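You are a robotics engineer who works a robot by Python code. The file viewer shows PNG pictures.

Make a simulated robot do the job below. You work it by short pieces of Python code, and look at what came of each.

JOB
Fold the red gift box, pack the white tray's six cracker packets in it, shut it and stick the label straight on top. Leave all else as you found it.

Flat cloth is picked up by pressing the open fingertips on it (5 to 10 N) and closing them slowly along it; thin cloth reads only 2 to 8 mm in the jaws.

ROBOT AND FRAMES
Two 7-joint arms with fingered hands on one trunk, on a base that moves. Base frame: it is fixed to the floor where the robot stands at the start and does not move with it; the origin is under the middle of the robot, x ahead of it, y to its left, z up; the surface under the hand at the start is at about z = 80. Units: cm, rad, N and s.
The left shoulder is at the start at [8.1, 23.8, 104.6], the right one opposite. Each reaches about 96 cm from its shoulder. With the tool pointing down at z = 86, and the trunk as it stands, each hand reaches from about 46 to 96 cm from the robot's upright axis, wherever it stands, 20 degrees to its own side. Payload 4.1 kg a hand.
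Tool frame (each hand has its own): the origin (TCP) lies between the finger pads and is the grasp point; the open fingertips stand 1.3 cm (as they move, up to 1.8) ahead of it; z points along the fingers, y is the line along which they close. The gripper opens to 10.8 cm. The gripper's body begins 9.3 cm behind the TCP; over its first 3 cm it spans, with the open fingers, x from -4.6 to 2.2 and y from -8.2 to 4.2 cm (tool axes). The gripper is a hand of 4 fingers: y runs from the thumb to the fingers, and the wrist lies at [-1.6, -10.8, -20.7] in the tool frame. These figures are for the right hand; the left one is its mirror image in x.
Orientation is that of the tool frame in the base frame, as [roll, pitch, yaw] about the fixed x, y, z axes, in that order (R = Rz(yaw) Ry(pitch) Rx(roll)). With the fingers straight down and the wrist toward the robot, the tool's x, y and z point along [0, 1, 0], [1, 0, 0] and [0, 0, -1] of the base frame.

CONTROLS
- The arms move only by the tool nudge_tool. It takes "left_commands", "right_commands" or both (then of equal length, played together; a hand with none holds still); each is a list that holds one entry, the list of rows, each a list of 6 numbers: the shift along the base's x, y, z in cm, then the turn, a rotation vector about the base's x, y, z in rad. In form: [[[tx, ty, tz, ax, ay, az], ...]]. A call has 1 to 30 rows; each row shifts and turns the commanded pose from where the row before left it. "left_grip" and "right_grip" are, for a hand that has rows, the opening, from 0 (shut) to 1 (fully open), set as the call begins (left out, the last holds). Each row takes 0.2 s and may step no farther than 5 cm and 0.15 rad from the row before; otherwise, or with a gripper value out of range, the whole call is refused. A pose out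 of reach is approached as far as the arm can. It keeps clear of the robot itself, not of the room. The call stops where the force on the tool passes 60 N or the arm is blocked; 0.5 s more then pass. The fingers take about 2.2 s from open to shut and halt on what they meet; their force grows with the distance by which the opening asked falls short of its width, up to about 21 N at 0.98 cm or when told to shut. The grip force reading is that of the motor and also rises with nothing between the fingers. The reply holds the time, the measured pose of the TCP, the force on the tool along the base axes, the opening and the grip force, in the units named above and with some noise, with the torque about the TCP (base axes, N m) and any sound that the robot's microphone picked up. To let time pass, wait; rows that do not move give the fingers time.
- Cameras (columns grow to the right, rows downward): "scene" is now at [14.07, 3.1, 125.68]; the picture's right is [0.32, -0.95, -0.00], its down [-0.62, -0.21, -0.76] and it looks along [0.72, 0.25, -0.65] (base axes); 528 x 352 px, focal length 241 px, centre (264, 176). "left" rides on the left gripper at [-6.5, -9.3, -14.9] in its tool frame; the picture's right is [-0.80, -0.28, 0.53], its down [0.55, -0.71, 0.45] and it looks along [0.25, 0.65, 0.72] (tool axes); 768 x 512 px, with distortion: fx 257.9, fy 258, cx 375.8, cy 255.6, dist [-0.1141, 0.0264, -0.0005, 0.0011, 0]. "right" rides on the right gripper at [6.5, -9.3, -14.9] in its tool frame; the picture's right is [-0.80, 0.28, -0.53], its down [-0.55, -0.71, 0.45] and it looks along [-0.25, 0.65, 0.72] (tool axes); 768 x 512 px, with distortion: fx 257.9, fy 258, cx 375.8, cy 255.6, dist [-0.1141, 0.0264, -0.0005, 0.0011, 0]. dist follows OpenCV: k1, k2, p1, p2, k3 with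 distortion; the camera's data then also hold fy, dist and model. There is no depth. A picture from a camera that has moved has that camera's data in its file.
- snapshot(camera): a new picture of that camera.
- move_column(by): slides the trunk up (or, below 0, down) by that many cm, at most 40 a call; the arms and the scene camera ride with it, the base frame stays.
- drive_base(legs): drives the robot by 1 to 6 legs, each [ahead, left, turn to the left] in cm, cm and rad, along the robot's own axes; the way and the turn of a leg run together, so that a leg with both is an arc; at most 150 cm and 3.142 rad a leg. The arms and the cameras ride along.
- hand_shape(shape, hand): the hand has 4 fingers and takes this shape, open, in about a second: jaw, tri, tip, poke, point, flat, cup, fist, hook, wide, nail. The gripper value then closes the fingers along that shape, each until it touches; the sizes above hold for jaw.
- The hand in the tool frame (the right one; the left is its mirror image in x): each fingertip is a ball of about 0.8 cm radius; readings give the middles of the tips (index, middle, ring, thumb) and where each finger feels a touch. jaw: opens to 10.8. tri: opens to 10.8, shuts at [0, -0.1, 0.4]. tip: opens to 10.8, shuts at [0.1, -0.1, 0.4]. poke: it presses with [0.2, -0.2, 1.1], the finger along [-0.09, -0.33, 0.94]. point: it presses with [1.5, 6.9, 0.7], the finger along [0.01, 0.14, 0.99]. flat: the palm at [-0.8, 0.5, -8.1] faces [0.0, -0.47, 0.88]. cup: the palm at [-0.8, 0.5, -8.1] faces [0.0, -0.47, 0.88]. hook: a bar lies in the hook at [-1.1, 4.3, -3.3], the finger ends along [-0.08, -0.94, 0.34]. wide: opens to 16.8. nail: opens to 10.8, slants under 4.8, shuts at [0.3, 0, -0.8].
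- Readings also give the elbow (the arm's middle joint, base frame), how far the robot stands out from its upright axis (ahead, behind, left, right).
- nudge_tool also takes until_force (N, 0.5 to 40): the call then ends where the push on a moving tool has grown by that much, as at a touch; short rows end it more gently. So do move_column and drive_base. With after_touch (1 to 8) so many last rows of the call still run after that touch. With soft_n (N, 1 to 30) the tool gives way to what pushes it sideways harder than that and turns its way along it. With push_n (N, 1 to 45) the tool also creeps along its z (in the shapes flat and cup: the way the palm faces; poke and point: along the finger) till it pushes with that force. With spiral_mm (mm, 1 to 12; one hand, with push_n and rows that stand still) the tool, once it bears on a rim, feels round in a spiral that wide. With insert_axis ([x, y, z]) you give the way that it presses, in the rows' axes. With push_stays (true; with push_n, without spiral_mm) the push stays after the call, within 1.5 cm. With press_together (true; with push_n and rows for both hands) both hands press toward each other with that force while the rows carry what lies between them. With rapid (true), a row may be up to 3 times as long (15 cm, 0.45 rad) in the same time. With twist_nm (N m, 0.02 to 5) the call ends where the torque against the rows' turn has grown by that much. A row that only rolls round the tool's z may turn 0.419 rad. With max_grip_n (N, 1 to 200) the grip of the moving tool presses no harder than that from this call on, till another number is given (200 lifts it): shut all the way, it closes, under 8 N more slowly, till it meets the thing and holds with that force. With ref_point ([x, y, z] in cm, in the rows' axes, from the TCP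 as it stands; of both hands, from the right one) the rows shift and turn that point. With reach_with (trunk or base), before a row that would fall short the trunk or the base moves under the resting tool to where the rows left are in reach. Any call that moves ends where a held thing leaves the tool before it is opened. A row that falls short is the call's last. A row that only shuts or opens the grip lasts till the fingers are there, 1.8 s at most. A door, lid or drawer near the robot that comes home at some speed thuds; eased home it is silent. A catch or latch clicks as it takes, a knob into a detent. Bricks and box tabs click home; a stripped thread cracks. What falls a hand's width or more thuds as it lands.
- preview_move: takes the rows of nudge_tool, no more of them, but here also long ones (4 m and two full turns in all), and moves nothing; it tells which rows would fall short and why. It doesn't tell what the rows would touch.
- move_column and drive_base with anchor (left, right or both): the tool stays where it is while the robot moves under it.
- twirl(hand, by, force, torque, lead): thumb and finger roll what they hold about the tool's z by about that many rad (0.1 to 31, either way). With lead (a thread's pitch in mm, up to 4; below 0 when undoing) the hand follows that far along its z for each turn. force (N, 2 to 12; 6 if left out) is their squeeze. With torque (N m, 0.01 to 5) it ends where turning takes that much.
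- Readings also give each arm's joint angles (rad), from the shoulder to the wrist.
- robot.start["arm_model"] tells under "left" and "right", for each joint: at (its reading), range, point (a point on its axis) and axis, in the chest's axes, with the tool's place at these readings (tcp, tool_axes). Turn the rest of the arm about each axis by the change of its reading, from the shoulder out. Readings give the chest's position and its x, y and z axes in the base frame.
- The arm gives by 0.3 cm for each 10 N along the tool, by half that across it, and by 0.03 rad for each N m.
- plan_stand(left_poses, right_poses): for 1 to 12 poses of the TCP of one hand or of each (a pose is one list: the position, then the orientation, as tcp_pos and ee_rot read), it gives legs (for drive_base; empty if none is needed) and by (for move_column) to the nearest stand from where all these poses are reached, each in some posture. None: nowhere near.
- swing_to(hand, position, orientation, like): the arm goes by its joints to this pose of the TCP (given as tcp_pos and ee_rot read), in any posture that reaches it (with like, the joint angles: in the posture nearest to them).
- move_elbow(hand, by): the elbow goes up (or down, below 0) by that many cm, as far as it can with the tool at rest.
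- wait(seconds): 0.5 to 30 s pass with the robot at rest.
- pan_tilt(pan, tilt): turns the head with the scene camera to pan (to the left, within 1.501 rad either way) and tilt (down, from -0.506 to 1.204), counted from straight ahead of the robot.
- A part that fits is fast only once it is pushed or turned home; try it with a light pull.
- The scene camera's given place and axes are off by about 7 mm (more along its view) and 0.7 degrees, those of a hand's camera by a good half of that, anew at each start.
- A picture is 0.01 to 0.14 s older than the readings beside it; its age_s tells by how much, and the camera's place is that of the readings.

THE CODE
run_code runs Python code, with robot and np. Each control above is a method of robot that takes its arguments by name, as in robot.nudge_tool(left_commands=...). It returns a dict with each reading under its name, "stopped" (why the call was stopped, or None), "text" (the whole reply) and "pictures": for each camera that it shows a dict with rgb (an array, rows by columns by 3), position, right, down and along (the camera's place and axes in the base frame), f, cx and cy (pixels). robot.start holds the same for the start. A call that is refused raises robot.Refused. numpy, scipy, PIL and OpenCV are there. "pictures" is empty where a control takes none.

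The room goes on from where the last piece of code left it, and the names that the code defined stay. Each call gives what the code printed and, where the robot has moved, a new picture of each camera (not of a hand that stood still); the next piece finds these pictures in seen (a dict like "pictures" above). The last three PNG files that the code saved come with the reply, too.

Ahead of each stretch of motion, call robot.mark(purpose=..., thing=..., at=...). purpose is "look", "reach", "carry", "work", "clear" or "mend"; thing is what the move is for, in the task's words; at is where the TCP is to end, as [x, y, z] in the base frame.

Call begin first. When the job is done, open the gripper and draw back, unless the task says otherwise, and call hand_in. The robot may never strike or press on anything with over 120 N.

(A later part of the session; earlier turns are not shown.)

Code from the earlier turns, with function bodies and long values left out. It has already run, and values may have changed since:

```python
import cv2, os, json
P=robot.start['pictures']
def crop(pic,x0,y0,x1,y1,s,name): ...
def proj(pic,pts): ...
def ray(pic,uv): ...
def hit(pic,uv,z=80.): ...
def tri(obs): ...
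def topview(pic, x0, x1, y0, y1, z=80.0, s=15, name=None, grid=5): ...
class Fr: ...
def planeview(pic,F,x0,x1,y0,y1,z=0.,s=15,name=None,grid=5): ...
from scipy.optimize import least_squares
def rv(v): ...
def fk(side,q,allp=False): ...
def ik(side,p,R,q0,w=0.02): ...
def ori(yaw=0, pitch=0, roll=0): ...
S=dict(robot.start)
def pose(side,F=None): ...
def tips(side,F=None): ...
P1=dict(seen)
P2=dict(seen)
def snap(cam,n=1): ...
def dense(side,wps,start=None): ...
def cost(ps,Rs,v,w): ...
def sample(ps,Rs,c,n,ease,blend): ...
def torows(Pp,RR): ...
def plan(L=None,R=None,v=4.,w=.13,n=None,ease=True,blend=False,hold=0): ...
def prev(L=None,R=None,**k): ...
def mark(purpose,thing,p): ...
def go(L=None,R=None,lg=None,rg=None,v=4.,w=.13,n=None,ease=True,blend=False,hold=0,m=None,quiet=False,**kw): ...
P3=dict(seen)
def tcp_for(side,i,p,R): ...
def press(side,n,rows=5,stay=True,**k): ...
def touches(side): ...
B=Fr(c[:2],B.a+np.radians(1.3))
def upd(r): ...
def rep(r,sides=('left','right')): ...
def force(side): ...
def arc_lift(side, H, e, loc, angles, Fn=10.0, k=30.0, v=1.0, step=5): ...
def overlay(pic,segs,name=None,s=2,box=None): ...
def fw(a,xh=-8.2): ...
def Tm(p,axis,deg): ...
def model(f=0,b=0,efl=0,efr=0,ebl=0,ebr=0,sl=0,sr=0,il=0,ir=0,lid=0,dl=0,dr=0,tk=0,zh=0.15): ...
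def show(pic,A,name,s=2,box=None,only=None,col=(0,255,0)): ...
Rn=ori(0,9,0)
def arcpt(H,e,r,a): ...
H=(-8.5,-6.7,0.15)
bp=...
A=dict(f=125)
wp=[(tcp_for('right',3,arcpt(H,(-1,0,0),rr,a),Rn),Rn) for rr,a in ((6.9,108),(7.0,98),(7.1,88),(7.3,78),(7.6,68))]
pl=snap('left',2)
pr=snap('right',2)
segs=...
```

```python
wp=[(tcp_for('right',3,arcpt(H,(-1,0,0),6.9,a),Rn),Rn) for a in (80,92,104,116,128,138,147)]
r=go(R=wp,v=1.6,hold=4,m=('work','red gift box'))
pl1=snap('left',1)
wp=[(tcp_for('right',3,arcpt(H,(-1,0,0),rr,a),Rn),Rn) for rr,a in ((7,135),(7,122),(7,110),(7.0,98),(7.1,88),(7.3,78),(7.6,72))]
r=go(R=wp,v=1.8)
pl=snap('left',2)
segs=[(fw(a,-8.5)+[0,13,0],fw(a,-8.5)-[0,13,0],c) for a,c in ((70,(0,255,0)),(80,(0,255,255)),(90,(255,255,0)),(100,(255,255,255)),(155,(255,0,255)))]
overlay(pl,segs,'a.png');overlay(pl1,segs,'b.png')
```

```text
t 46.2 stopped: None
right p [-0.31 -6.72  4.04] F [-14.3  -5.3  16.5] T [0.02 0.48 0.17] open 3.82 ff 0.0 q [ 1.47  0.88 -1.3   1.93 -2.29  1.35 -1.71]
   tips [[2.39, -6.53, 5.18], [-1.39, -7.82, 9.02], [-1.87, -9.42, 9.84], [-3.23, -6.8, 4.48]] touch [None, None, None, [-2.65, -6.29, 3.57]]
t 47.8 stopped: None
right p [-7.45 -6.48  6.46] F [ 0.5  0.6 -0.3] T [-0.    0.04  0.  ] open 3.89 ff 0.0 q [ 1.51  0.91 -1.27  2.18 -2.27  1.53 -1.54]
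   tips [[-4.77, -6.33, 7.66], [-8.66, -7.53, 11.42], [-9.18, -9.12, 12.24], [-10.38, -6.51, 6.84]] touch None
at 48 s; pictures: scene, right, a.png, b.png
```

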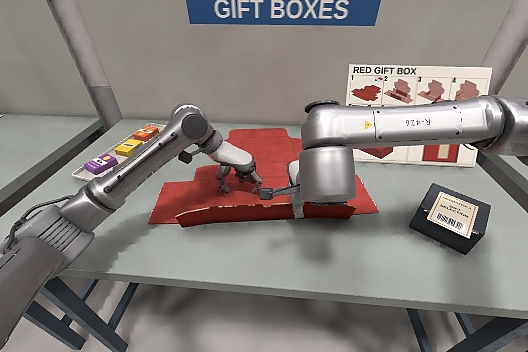

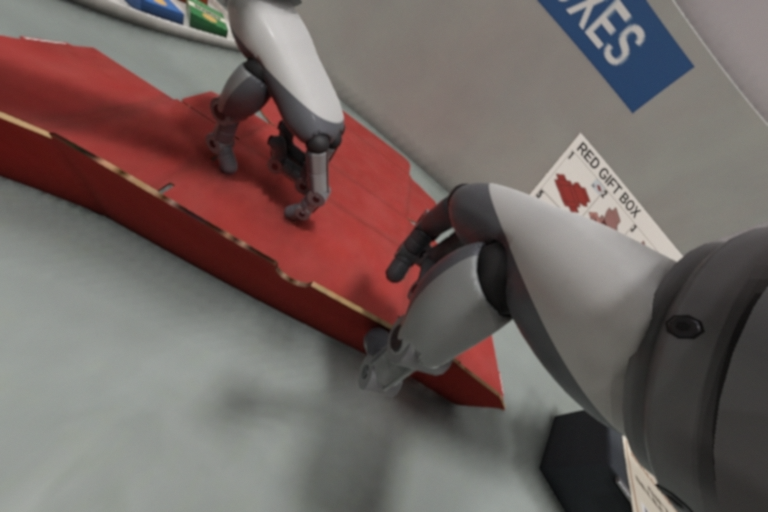

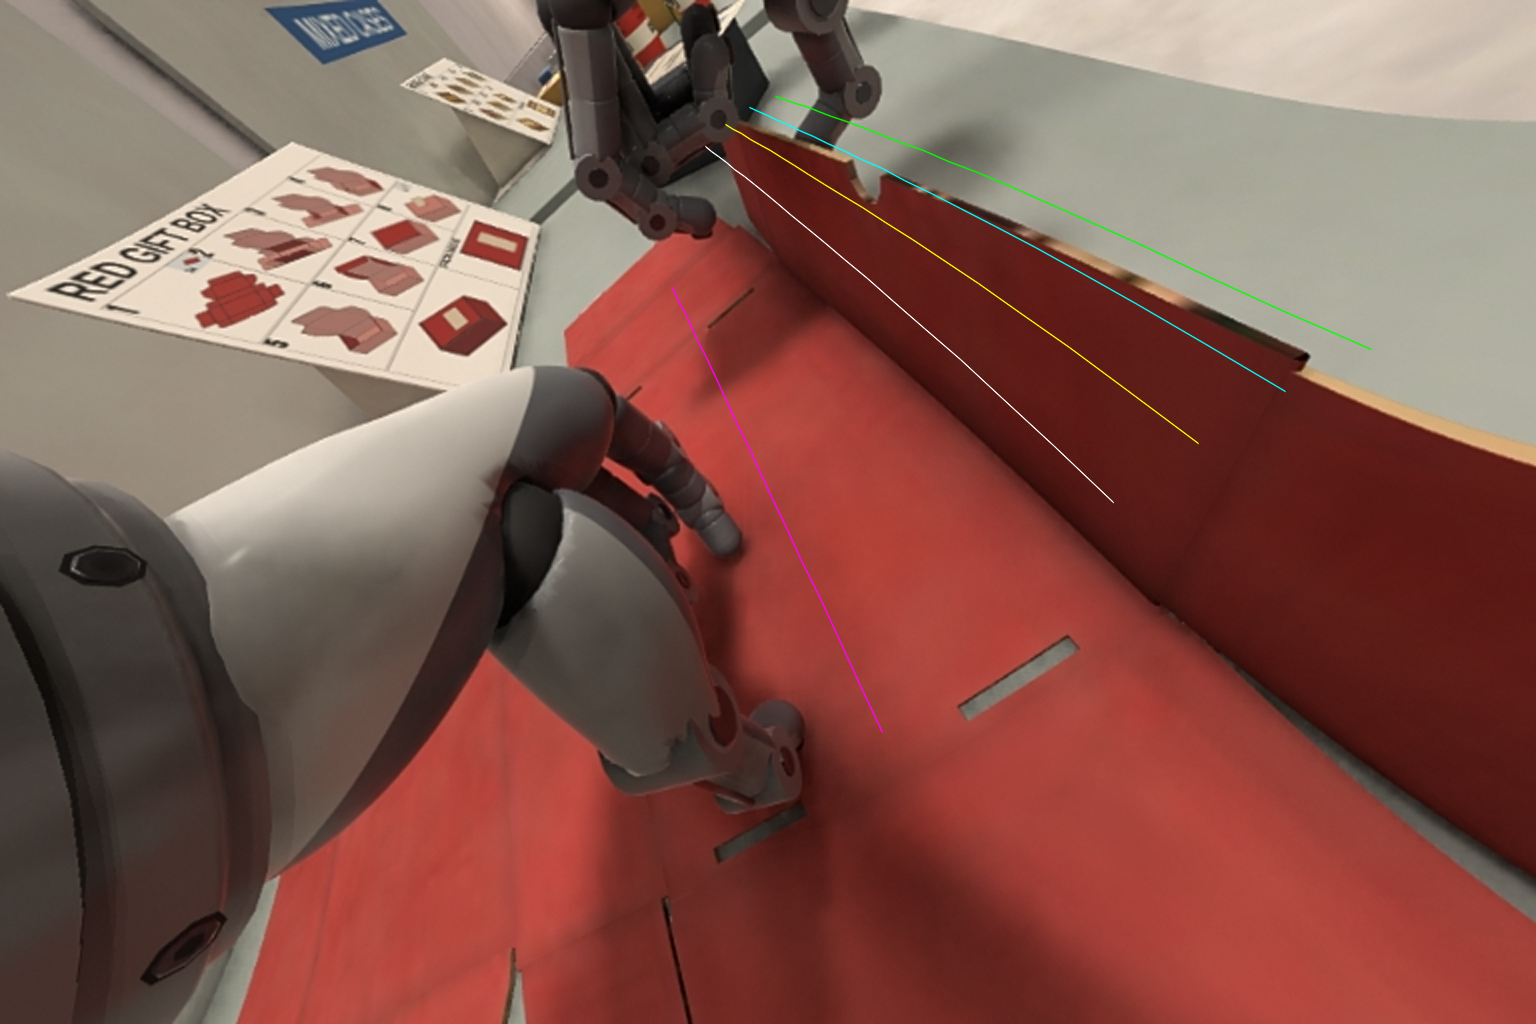

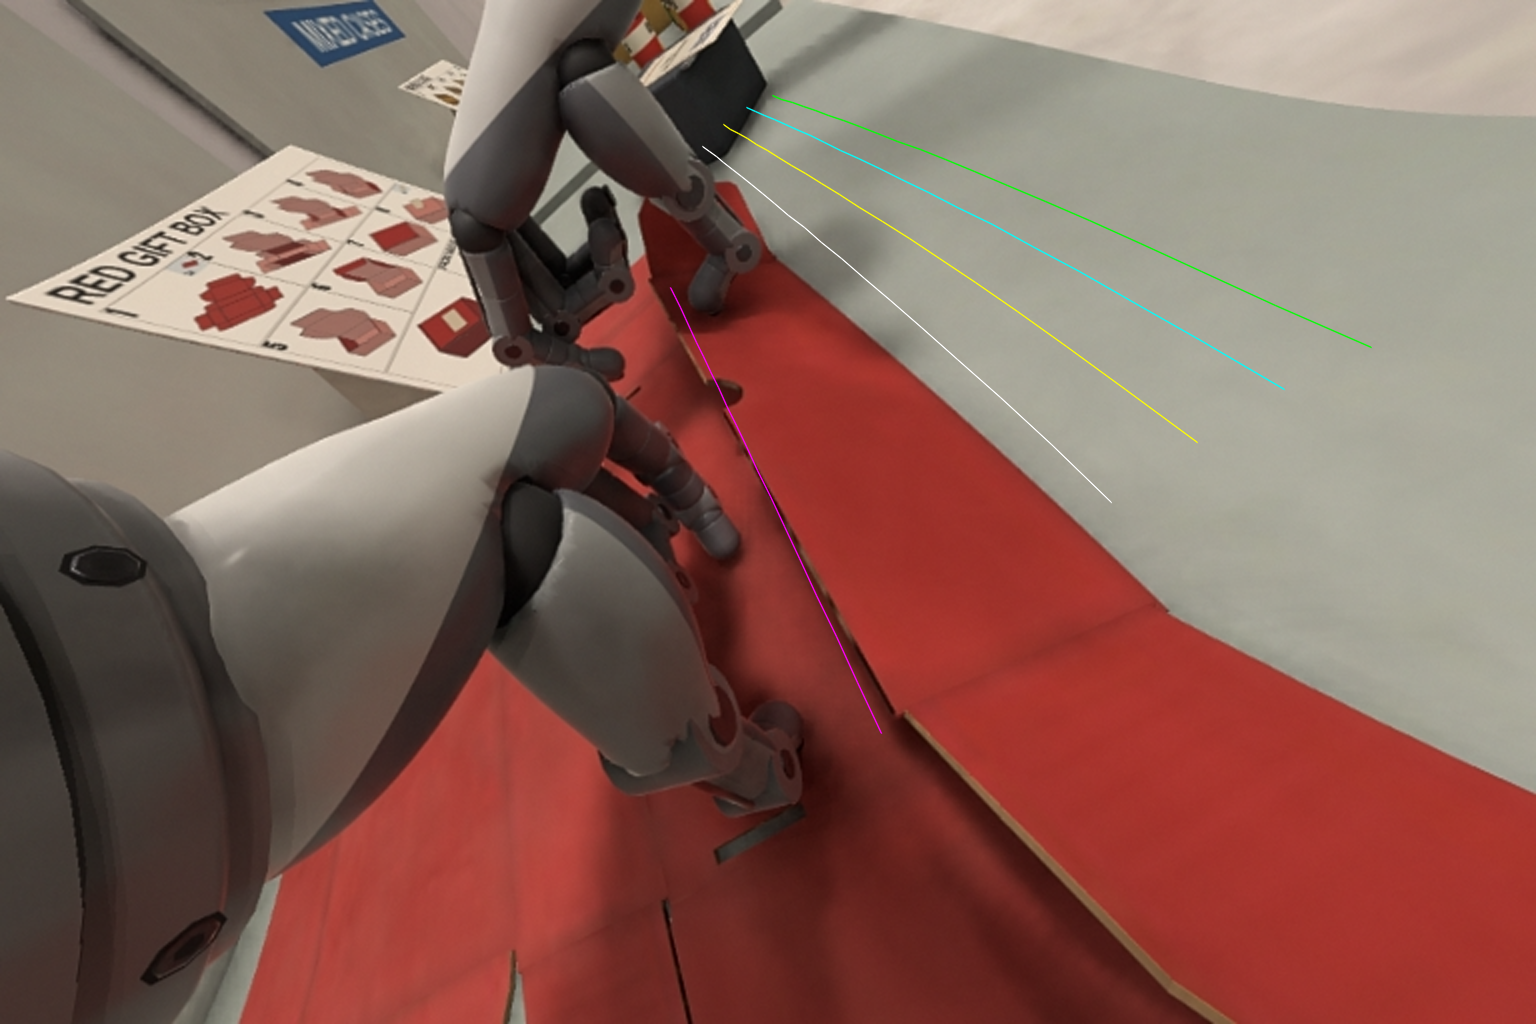

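```python
def hitp(pic,uv,ax,val):
    d=B.R.T@ray(pic,uv);p=B.b(pic['position']);return p+d*(val-p[ax])/d[ax]
for n,uv in (('PIP',(597,178)),('DIP',(657,222)),('ball',(695,218)),('thIP',(862,92))):
    print(n,np.round(hitp(pl,np.array(uv)/2-.5,1,-5.7 if n!='ball' else -6.33),2))
print(tips('right'))
pr=snap('right',3);sc=snap('scene',3)
planeview(pl,B,-12,15,-33,25,s=22,name='a.png',z=0.2)
planeview(pr,B,-12,45,-15,35,s=22,name='b.png',z=0.2)
```

```text
PIP [-2.64 -5.7  11.66]
DIP [-3.31 -5.7   9.03]
ball [-4.58 -6.33  7.94]
thIP [-12.52  -5.7    7.78]
[[ -4.77346246  -6.32986745   7.66320958]
 [ -8.66113889  -7.53408619  11.41970119]
 [ -9.18341817  -9.12033355  12.23710175]
 [-10.37528381  -6.50893139   6.83759852]]
at 48 s; pictures: a.png, b.png
```

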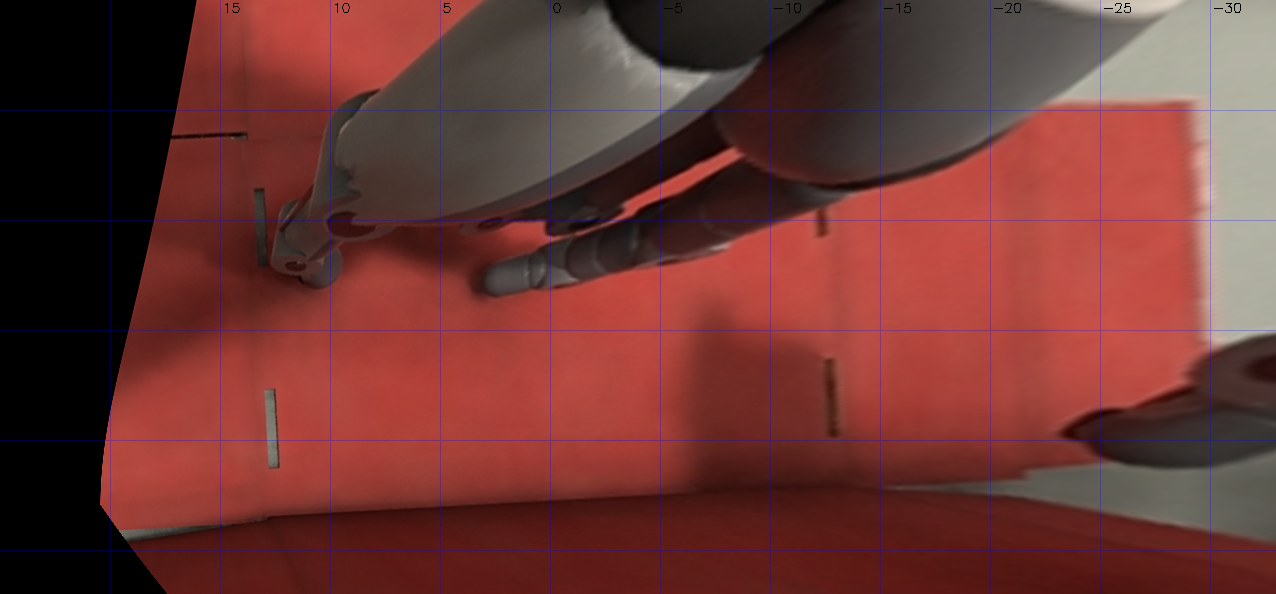

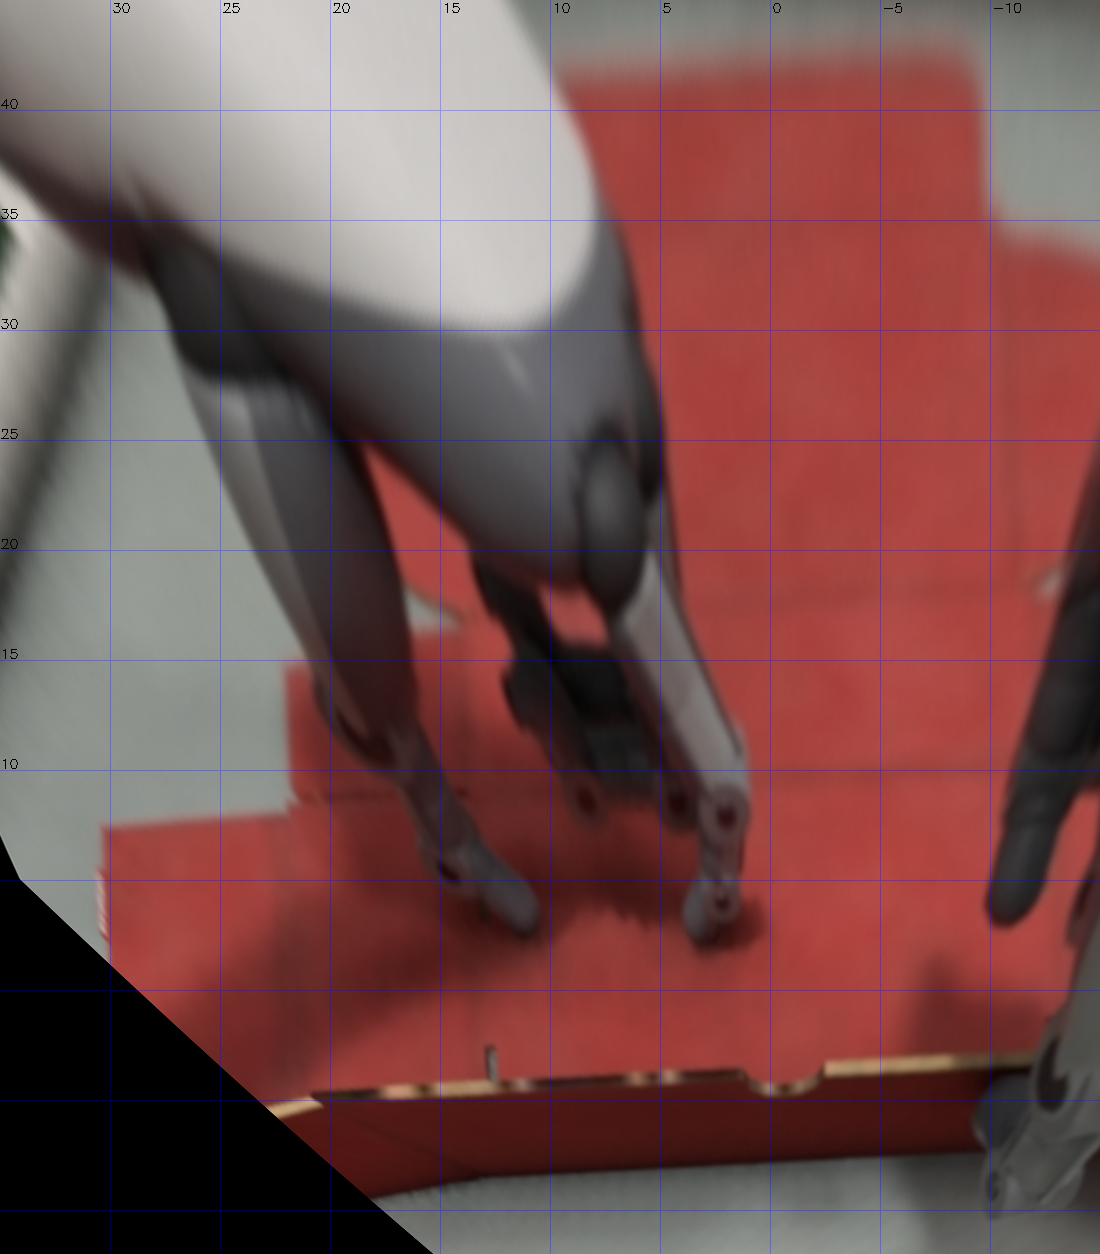

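```python
B0=Fr((75.05,17.2),np.radians(12.1))
c=B0.w([-0.1,-0.3,0]);B1=Fr(c[:2],B0.a)
c=B.w([0.8,0.17,0]);B=Fr(c[:2],B.a+np.radians(3.0))
feat=[]
for s in (1,-1):
    feat+=[(4.55,s*12.65),(-4.55,s*12.65),(7.9,s*29.65),(-7.9,s*29.65),(8.4,s*21.2),(-8.5,s*21.2),(-15.3,s*20.2),(15.2,s*20.2),(16.4,s*13.2),(30,s*19.2),(32.8,s*12),(40,s*11.2)]
feat.append((-16,0));feat=np.array(feat)
def red(im):
    im=im.astype(np.float32);return (im[...,0]-im[...,1])/(im.sum(-1)+30)
def patch(pic,F,c,h,s=10):
    g=(np.arange(int(2*h*s)+1)/s-h);X,Y=np.meshgrid(c[0]+g,c[1]+g,indexing='ij')
    uv=proj(pic,F.w(np.stack([X,Y,np.full_like(X,.15)],-1))).astype(np.float32)
    Hh,W=pic['rgb'].shape[:2]
    if uv.min()<1 or uv[...,0].max()>W-2 or uv[...,1].max()>Hh-2: return None
    return cv2.remap(red(pic['rgb']),uv[...,0],uv[...,1],cv2.INTER_LINEAR)
views=[('left',P['left'],0),('right',P['right'],0),('scene',P['scene'],0),('left',P1['left'],1),('right',P1['right'],1),('scene',P1['scene'],1),('scene',P2['scene'],1),('left',P3['left'],1),('right',P3['right'],1),('scene',P3['scene'],1)]
obs=[]
for j,c in enumerate(feat):
    T=None
    for ref,F in ((P1['right'],B1),(P['right'],B0),(P['left'],B0)):
        t=patch(ref,F,c,2.2)
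        if t is None: continue
        sc_=[]
        cand=[]
        for vi,(cam,pic,ep) in enumerate(views):
            F2=(B0,B1)[ep];h=5.2 if cam=='scene' else 3.4
            W=patch(pic,F2,c,h)
            if W is None: continue
            m=cv2.matchTemplate(cv2.GaussianBlur(W,(0,0),2),cv2.GaussianBlur(t,(0,0),2),cv2.TM_CCOEFF_NORMED);i,k=np.unravel_index(m.argmax(),m.shape)
            if m.max()>(0.8 if abs(c[1])<13 and abs(c[0])<5 else 0.95) and 0<i<m.shape[0]-1 and 0<k<m.shape[1]-1:
                q=c+(np.array([i,k])-(m.shape[0]-1)/2)/10
                cand.append((vi,j,proj(pic,F2.w([q[0],q[1],.15]))))
        if T is None or len(cand)>len(T): T=cand
    if T and len(T)>=3: obs+=T
print(len(obs),np.bincount([o[0] for o in obs]))
def corr(pic,d):
    C=np.array([pic['right'],pic['down'],pic['along']]).T;q=dict(pic)
    q['position']=np.array(pic['position'])+C@d[:3];C=C@rv(d[3:6]);q['right'],q['down'],q['along']=C.T
    return q
cams=['left','right','scene']
def res(x):
    d=x[:18].reshape(3,6);e=x[18:21];fp=feat+x[22:].reshape(-1,2)
    Fs=(Fr(B0.c[:2]+e[:2],B0.a+e[2]),B1);cp=[corr(p,d[cams.index(c)]) for c,p,ep in views];out=[]
    for vi,j,uv in obs: out+=list((proj(cp[vi],Fs[views[vi][2]].w([*fp[j],.15+x[21]]))-uv)/0.7)
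    return np.r_[out,(d/np.array([[.25]*3+[.005]*3]*2+[[.5,.5,.9]+[.008]*3])).ravel(),e/[.5,.5,.01],x[21]/.05,x[22:]/1.]
so=least_squares(res,np.zeros(22+2*len(feat)),loss='soft_l1')
CAL={c:so.x[6*i:6*i+6] for i,c in enumerate(cams)}
print({c:np.round(v,4) for c,v in CAL.items()},so.x[18:22],np.std(so.fun[:2*len(obs)])*.7,np.std(res(so.x*0)[:2*len(obs)])*.7)
print(np.round(np.c_[feat,so.x[22:].reshape(-1,2)],2))
```

```text
169 [22 21 25 11 17 24 23  6  7 13]
{'left': array([0.1419, 0.148 , 0.478 , 0.0052, 0.0027, 0.0042]), 'right': array([-0.2568, -0.0433,  0.3824, -0.0051, -0.0053,  0.0044]), 'scene': array([ 0.3663, -0.4159, -0.247 ,  0.0026,  0.0026,  0.0017])} [-0.03617801 -0.30653443  0.00082862  0.01965397] 0.3773335041286313 2.1864915163243293
[[  4.55  12.65  -0.12   0.2 ]
 [ -4.55  12.65  -0.03   0.28]
 [  7.9   29.65  -0.08  -0.03]
 [ -7.9   29.65   0.09   0.08]
 [  8.4   21.2   -0.13   0.14]
 [ -8.5   21.2    0.06   0.23]
 [-15.3   20.2    0.18   0.27]
 [ 15.2   20.2   -0.22   0.03]
 [ 16.4   13.2   -0.26   0.25]
 [ 30.    19.2   -0.48  -0.04]
 [ 32.8   12.    -0.64   0.11]
 [ 40.    11.2   -0.79   0.04]
 [  4.55 -12.65  -0.26   0.54]
 [ -4.55 -12.65  -0.15   0.6 ]
 [  7.9  -29.65  -0.51   0.78]
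 [ -7.9  -29.65  -0.16   0.81]
 [  8.4  -21.2   -0.46   0.65]
 [ -8.5  -21.2   -0.12   0.6 ]
 [-15.3  -20.2   -0.02   0.76]
 [ 15.2  -20.2   -0.53   0.21]
 [ 16.4  -13.2   -0.63   0.48]
 [ 30.   -19.2   -1.02   0.5 ]
 [ 32.8  -12.    -0.68   0.46]
 [ 40.   -11.2   -0.99   0.4 ]
 [-16.     0.     0.04   0.45]]
at 48 s; pictures: none, as the robot has not moved
```

```python
def cal(cam,pic): return corr(pic,CAL[cam])
_snap=snap
def snap(cam,n=1): return cal(cam,_snap(cam,n))
_model=model
SC=0.985
def model(**k): return {n:v*SC for n,v in _model(**k).items()}
pl=snap('left',3);pr=snap('right',3);sc=snap('scene',3)
planeview(pl,B,-12,15,-33,25,s=22,name='a.png',z=0.2,grid=5)
A=dict(f=78,efl=-8,efr=-8)
show(pr,A,'b.png');show(sc,A,'c.png',s=4,box=(120,100,420,260))
for uv in ((1018,677),(758,833),(731,308)): print(np.round(hitp(pl,np.array(uv)/2-.5,2,0.15),2))
```

```text
[-4.63 12.6   0.15]
[ 4.33 12.58  0.15]
[ -4.72 -12.23   0.15]
at 48 s; pictures: a.png, b.png, c.png
```

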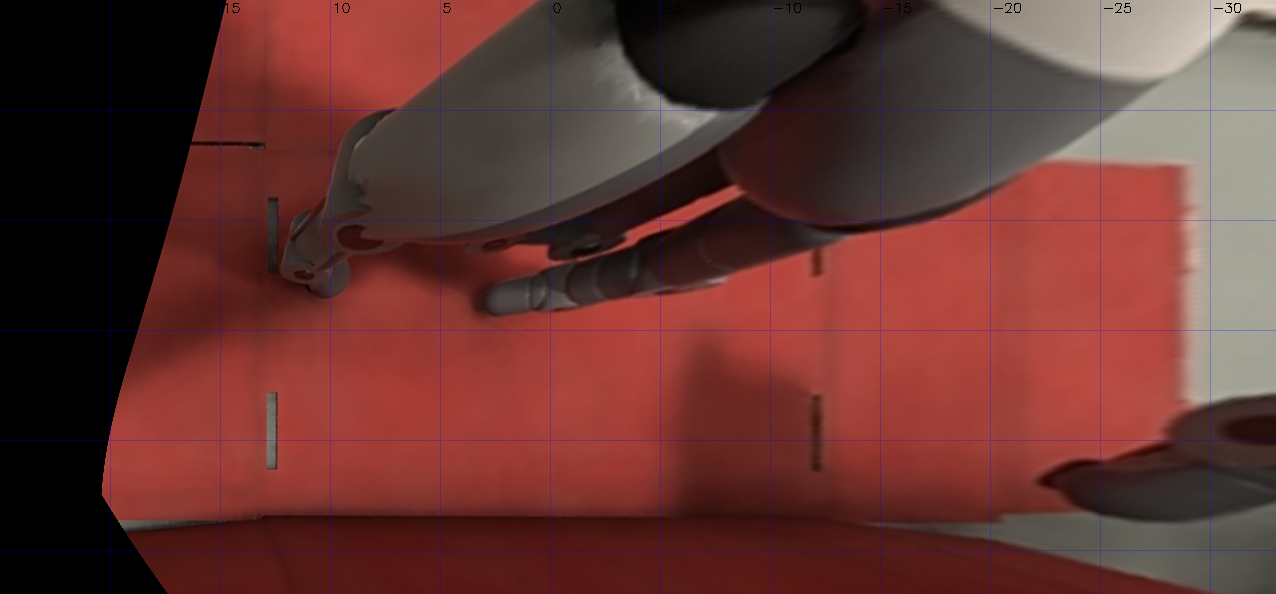

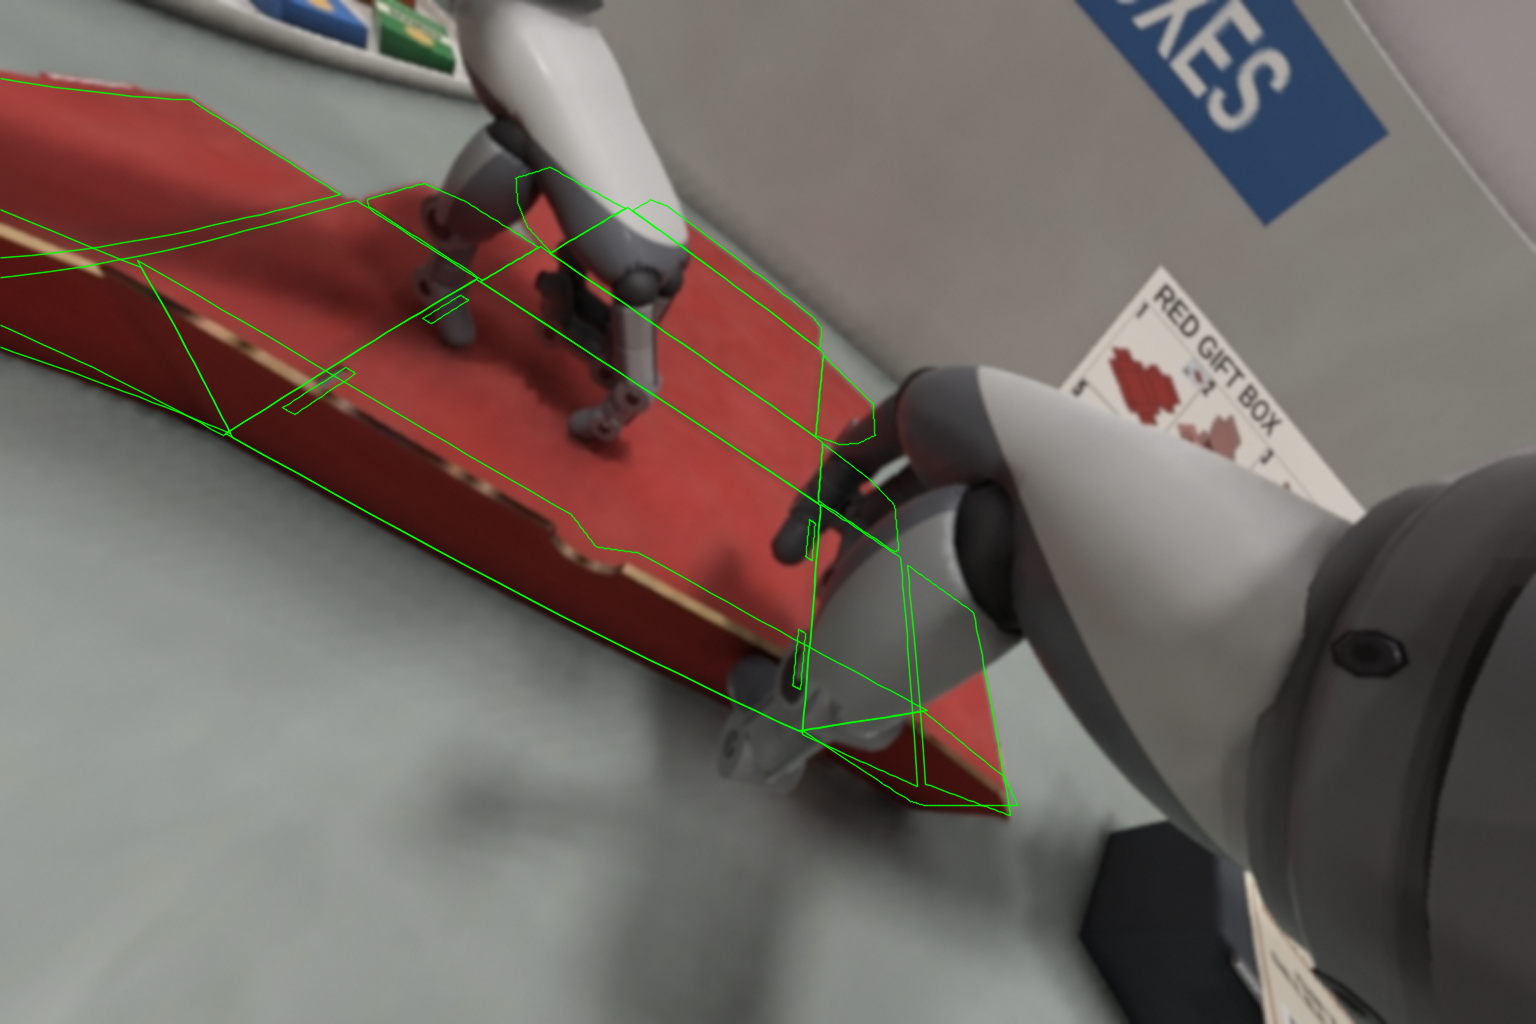

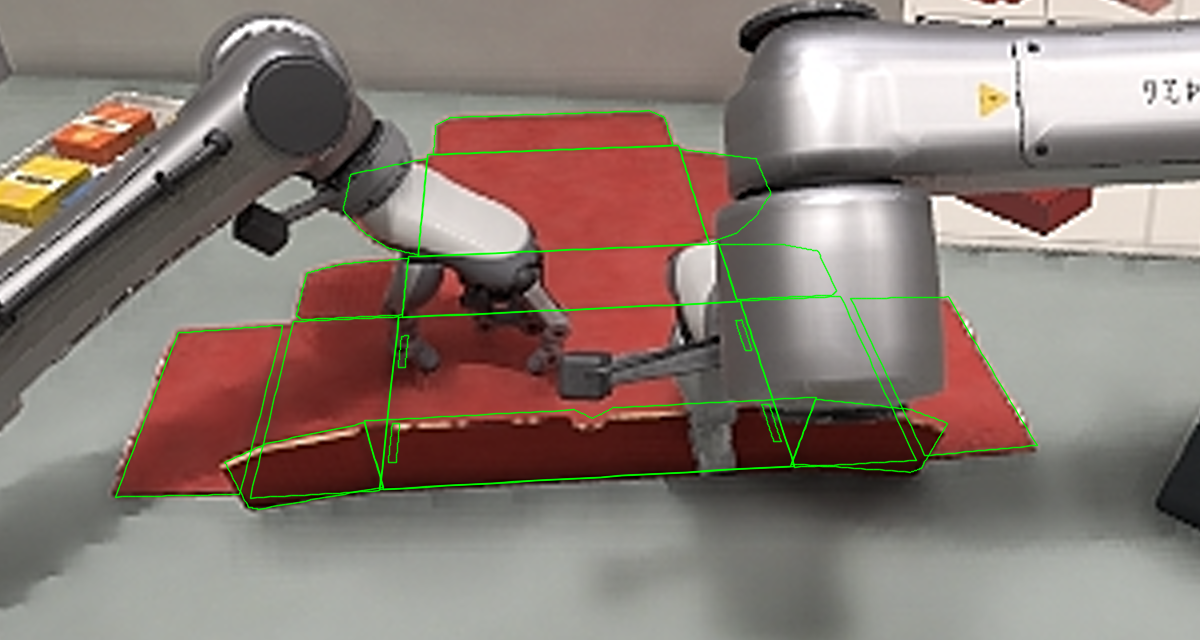

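```python
c=B.w([-0.17,0.18,0]);B=Fr(c[:2],B.a+np.radians(-0.15))
print(B.b([*S['robot x, y, heading'][:2],0]))
Rn=ori(-19,-7,0)
tgt=tcp_for('right',0,(32.5,-14.1,1.6),Rn)
p,R=pose('right')
Rw=[(p+[-0.5,0,4.5],None),((8,-11,10),ori(-8,3)),((24,-13,5),Rn),(tgt,Rn)]
prev(R=Rw,blend=True)
prev(R=Rw+[(tgt-[0,0,1],Rn)],blend=True)
```

```text
[-62.96448028   4.87211436 -80.        ]
13 rows: right hand would fall short: row 11, 12, 13 (row 11: joint 4 at its end (1 is at the shoulder); short by 0.6 cm and 0.0 rad; no clear posture reaches the last pose from here; it does with the base 10.0 cm ahead and 0.0 to the left; with reach_with the robot looks for a place from which the rows are in reach)
right fingertips at the last pose, as now bent (base frame): [[110.9, 12.9, 81.6], [108.2, 12.0, 86.2], [108.0, 10.3, 87.2], [105.4, 13.0, 82.4]]
13 rows: right hand would fall short: row 11, 12, 13 (row 11: joint 4 at its end (1 is at the shoulder); short by 1.4 cm and 0.017 rad; no clear posture reaches the last pose from here; it does with the base 10.0 cm ahead and 0.0 to the left; with reach_with the robot looks for a place from which the rows are in reach)
right fingertips at the last pose, as now bent (base frame): [[111.0, 12.9, 80.6], [108.3, 12.0, 85.2], [108.0, 10.3, 86.2], [105.4, 13.0, 81.4]]
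at 48 s; pictures: scene
```

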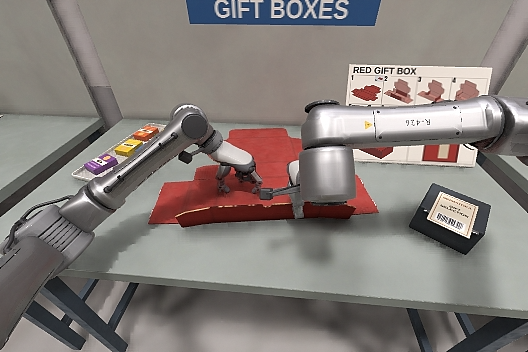

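```python
def ikb(side,p,R,D,cz,Y=0,q0=None):
    q0=np.array(S[side+'_joint angles']) if q0 is None else q0
    return ik(side,np.array([p[0]+D-0.36,p[1]-Y,p[2]+80-cz]),R,q0)
tests=[('right',(28.6,-14.5,0.4),ori(-19,-7)),('right',(-12,-15,12),ori(-19,-20)),('left',(2,7,1),ori(-90)),('left',(-3.5,25.5,1),ori(-45)),
('right',(0,-27,0.3),ori(90,7)),('right',(0,-27,6),ori(90,30)),('right',(0,-12,9),ori(90,0)),('right',(0,-13,3),ori(90,0)),('right',(-11,-24,1),ori(90,30)),('right',(-11,-24,3),ori(60,10)),('right',(12,-24,1),ori(90,30)),
('left',(0,27,0.3),ori(-90,7)),('left',(0,27,6),ori(-90,30)),('left',(-11,24,1),ori(-90,30))]
for D in (58,55):
  for cz in (104.2,112,120):
    out=[]
    for side,p,R in tests:
        q,e=ikb(side,p,R,D,cz)
        out.append('%.1f(%.1f,%.1f)'%(e,q[3],q[5]))
    print(D,cz,' '.join(out))
```

```text
58 104.2 0.0(0.4,1.2) 0.0(2.1,1.7) 0.0(1.9,-1.5) 0.0(2.3,-1.5) 1.0(1.6,-0.9) 0.0(1.5,-1.1) 0.0(1.7,-0.7) 0.0(1.7,-0.6) 0.0(1.9,-0.9) 1.5(2.2,-0.1) 0.0(0.9,-1.3) 0.0(1.8,-1.5) 0.0(1.7,-1.6) 0.0(2.1,-1.4)
58 112 0.0(0.3,1.0) 0.0(2.1,1.6) 0.0(1.8,-1.4) 0.0(2.2,-1.4) 0.0(1.5,-0.8) 0.0(1.4,-1.1) 0.0(1.7,-0.6) 0.0(1.7,-0.5) 0.0(1.8,-0.8) 0.0(2.2,-0.0) 0.0(0.7,-1.4) 0.0(1.8,-1.5) 0.0(1.6,-1.6) 0.0(2.0,-1.4)
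58 120 0.6(0.1,0.9) 0.0(2.1,1.5) 0.0(1.7,-1.3) 0.0(2.1,-1.2) 0.0(1.4,-0.8) 0.0(1.3,-1.1) 0.0(1.6,-0.5) 0.0(1.6,-0.5) 0.0(1.6,-0.9) 0.0(2.1,-0.0) 0.0(0.3,-1.5) 0.0(1.7,-1.4) 0.0(1.5,-1.5) 0.0(1.9,-1.2)
55 104.2 0.0(0.7,1.2) 0.0(2.2,1.7) 0.0(2.0,-1.5) 0.0(2.4,-1.6) 1.7(1.7,-0.8) 0.0(1.6,-1.1) 0.0(1.8,-0.6) 0.0(1.8,-0.6) 0.0(2.0,-0.8) 3.0(2.3,0.1) 0.0(1.0,-1.2) 0.0(1.9,-1.5) 0.0(1.8,-1.6) 0.0(2.2,-1.4)
55 112 0.0(0.7,1.1) 0.0(2.2,1.6) 0.0(1.9,-1.4) 0.0(2.3,-1.4) 0.0(1.6,-0.7) 0.0(1.5,-1.1) 0.0(1.8,-0.5) 0.0(1.8,-0.5) 0.0(1.9,-0.8) 0.0(2.3,-0.0) 0.0(0.9,-1.3) 0.0(1.9,-1.5) 0.0(1.8,-1.5) 0.0(2.1,-1.3)
55 120 0.0(0.5,1.0) 0.0(2.2,1.5) 0.0(1.8,-1.3) 0.0(2.2,-1.1) 0.0(1.5,-0.7) 0.0(1.4,-1.1) 0.0(1.8,-0.4) 0.0(1.7,-0.4) 0.0(1.7,-0.8) 0.0(2.2,0.0) 0.0(0.7,-1.3) 0.0(1.8,-1.3) 0.0(1.6,-1.4) 0.0(1.9,-1.1)
at 48 s; pictures: none, as the robot has not moved
```

```python
p,R=pose('right')
r=go(R=[(p+[-0.3,0,4.5],None),((2,-12,12),ori(-10,2)),((14,-11,10),ori(-20,-4))],blend=True,m=('reach','red gift box'))
mark('reach','red gift box',(21.5,-15,10))
r=upd(robot.drive_base(legs=[[7.6,-4.6,0.07]],anchor='left'));rep(r)
print(B.b([*S['robot x, y, heading'][:2],0]),S['robot x, y, heading'][2]-B.a)
pl=snap('left',3);pr=snap('right',3)
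A=dict(f=74,efl=-8,efr=-8)
planeview(pr,B,0,45,-28,20,s=25,name='a.png',z=0.2);show(pr,A,'b.png')
for uv in ((1018,677),(758,833),(731,308)): print(np.round(hitp(pl,np.array(uv)/2-.5,2,0.15),2))
show(pl,A,'c.png')
```

```text
t 50.1 stopped: None
right p [ 13.96 -11.16   9.95] F [ 0.1 -0.6  0.2] T [0.01 0.02 0.  ] open 4.03 ff 0.0 q [ 1.58  0.69 -1.24  1.12 -1.98  1.38 -2.08]
   tips [[16.73, -12.0, 10.48], [13.62, -12.17, 15.05], [12.79, -13.56, 15.97], [11.36, -10.27, 11.02]] touch None
t 52.5 stopped: None
left p [1.6  6.35 1.07] F [ 2.1  3.9 23. ] T [ 0.15  0.03 -0.04] open 6.24 ff 0.1 q [ 0.88  0.66 -0.6   1.96  1.5  -1.48 -0.42]
   tips [[1.33, 2.47, 1.12], [2.59, 6.74, 6.15], [4.35, 7.02, 6.97], [2.15, 10.15, 1.28]] touch [[1.07, 2.4, 0.24], None, None, [1.71, 10.25, 0.28]]
right p [ 22.44 -10.59   9.91] F [-0.4 -0.7  0. ] T [-0.01  0.01 -0.02] open 4.03 ff 0.1 q [ 1.58  0.69 -1.24  1.12 -1.99  1.38 -2.08]
   tips [[25.26, -11.23, 10.45], [22.15, -11.62, 15.01], [21.42, -13.07, 15.93], [19.78, -9.89, 10.97]] touch None
[-55.45553751  -0.42054834 -80.        ] 0.005383996550921422
[-4.56 12.39  0.15]
[ 4.39 12.41  0.15]
[ -4.56 -12.41   0.15]
at 52 s; pictures: scene, right, a.png, b.png, c.png
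```

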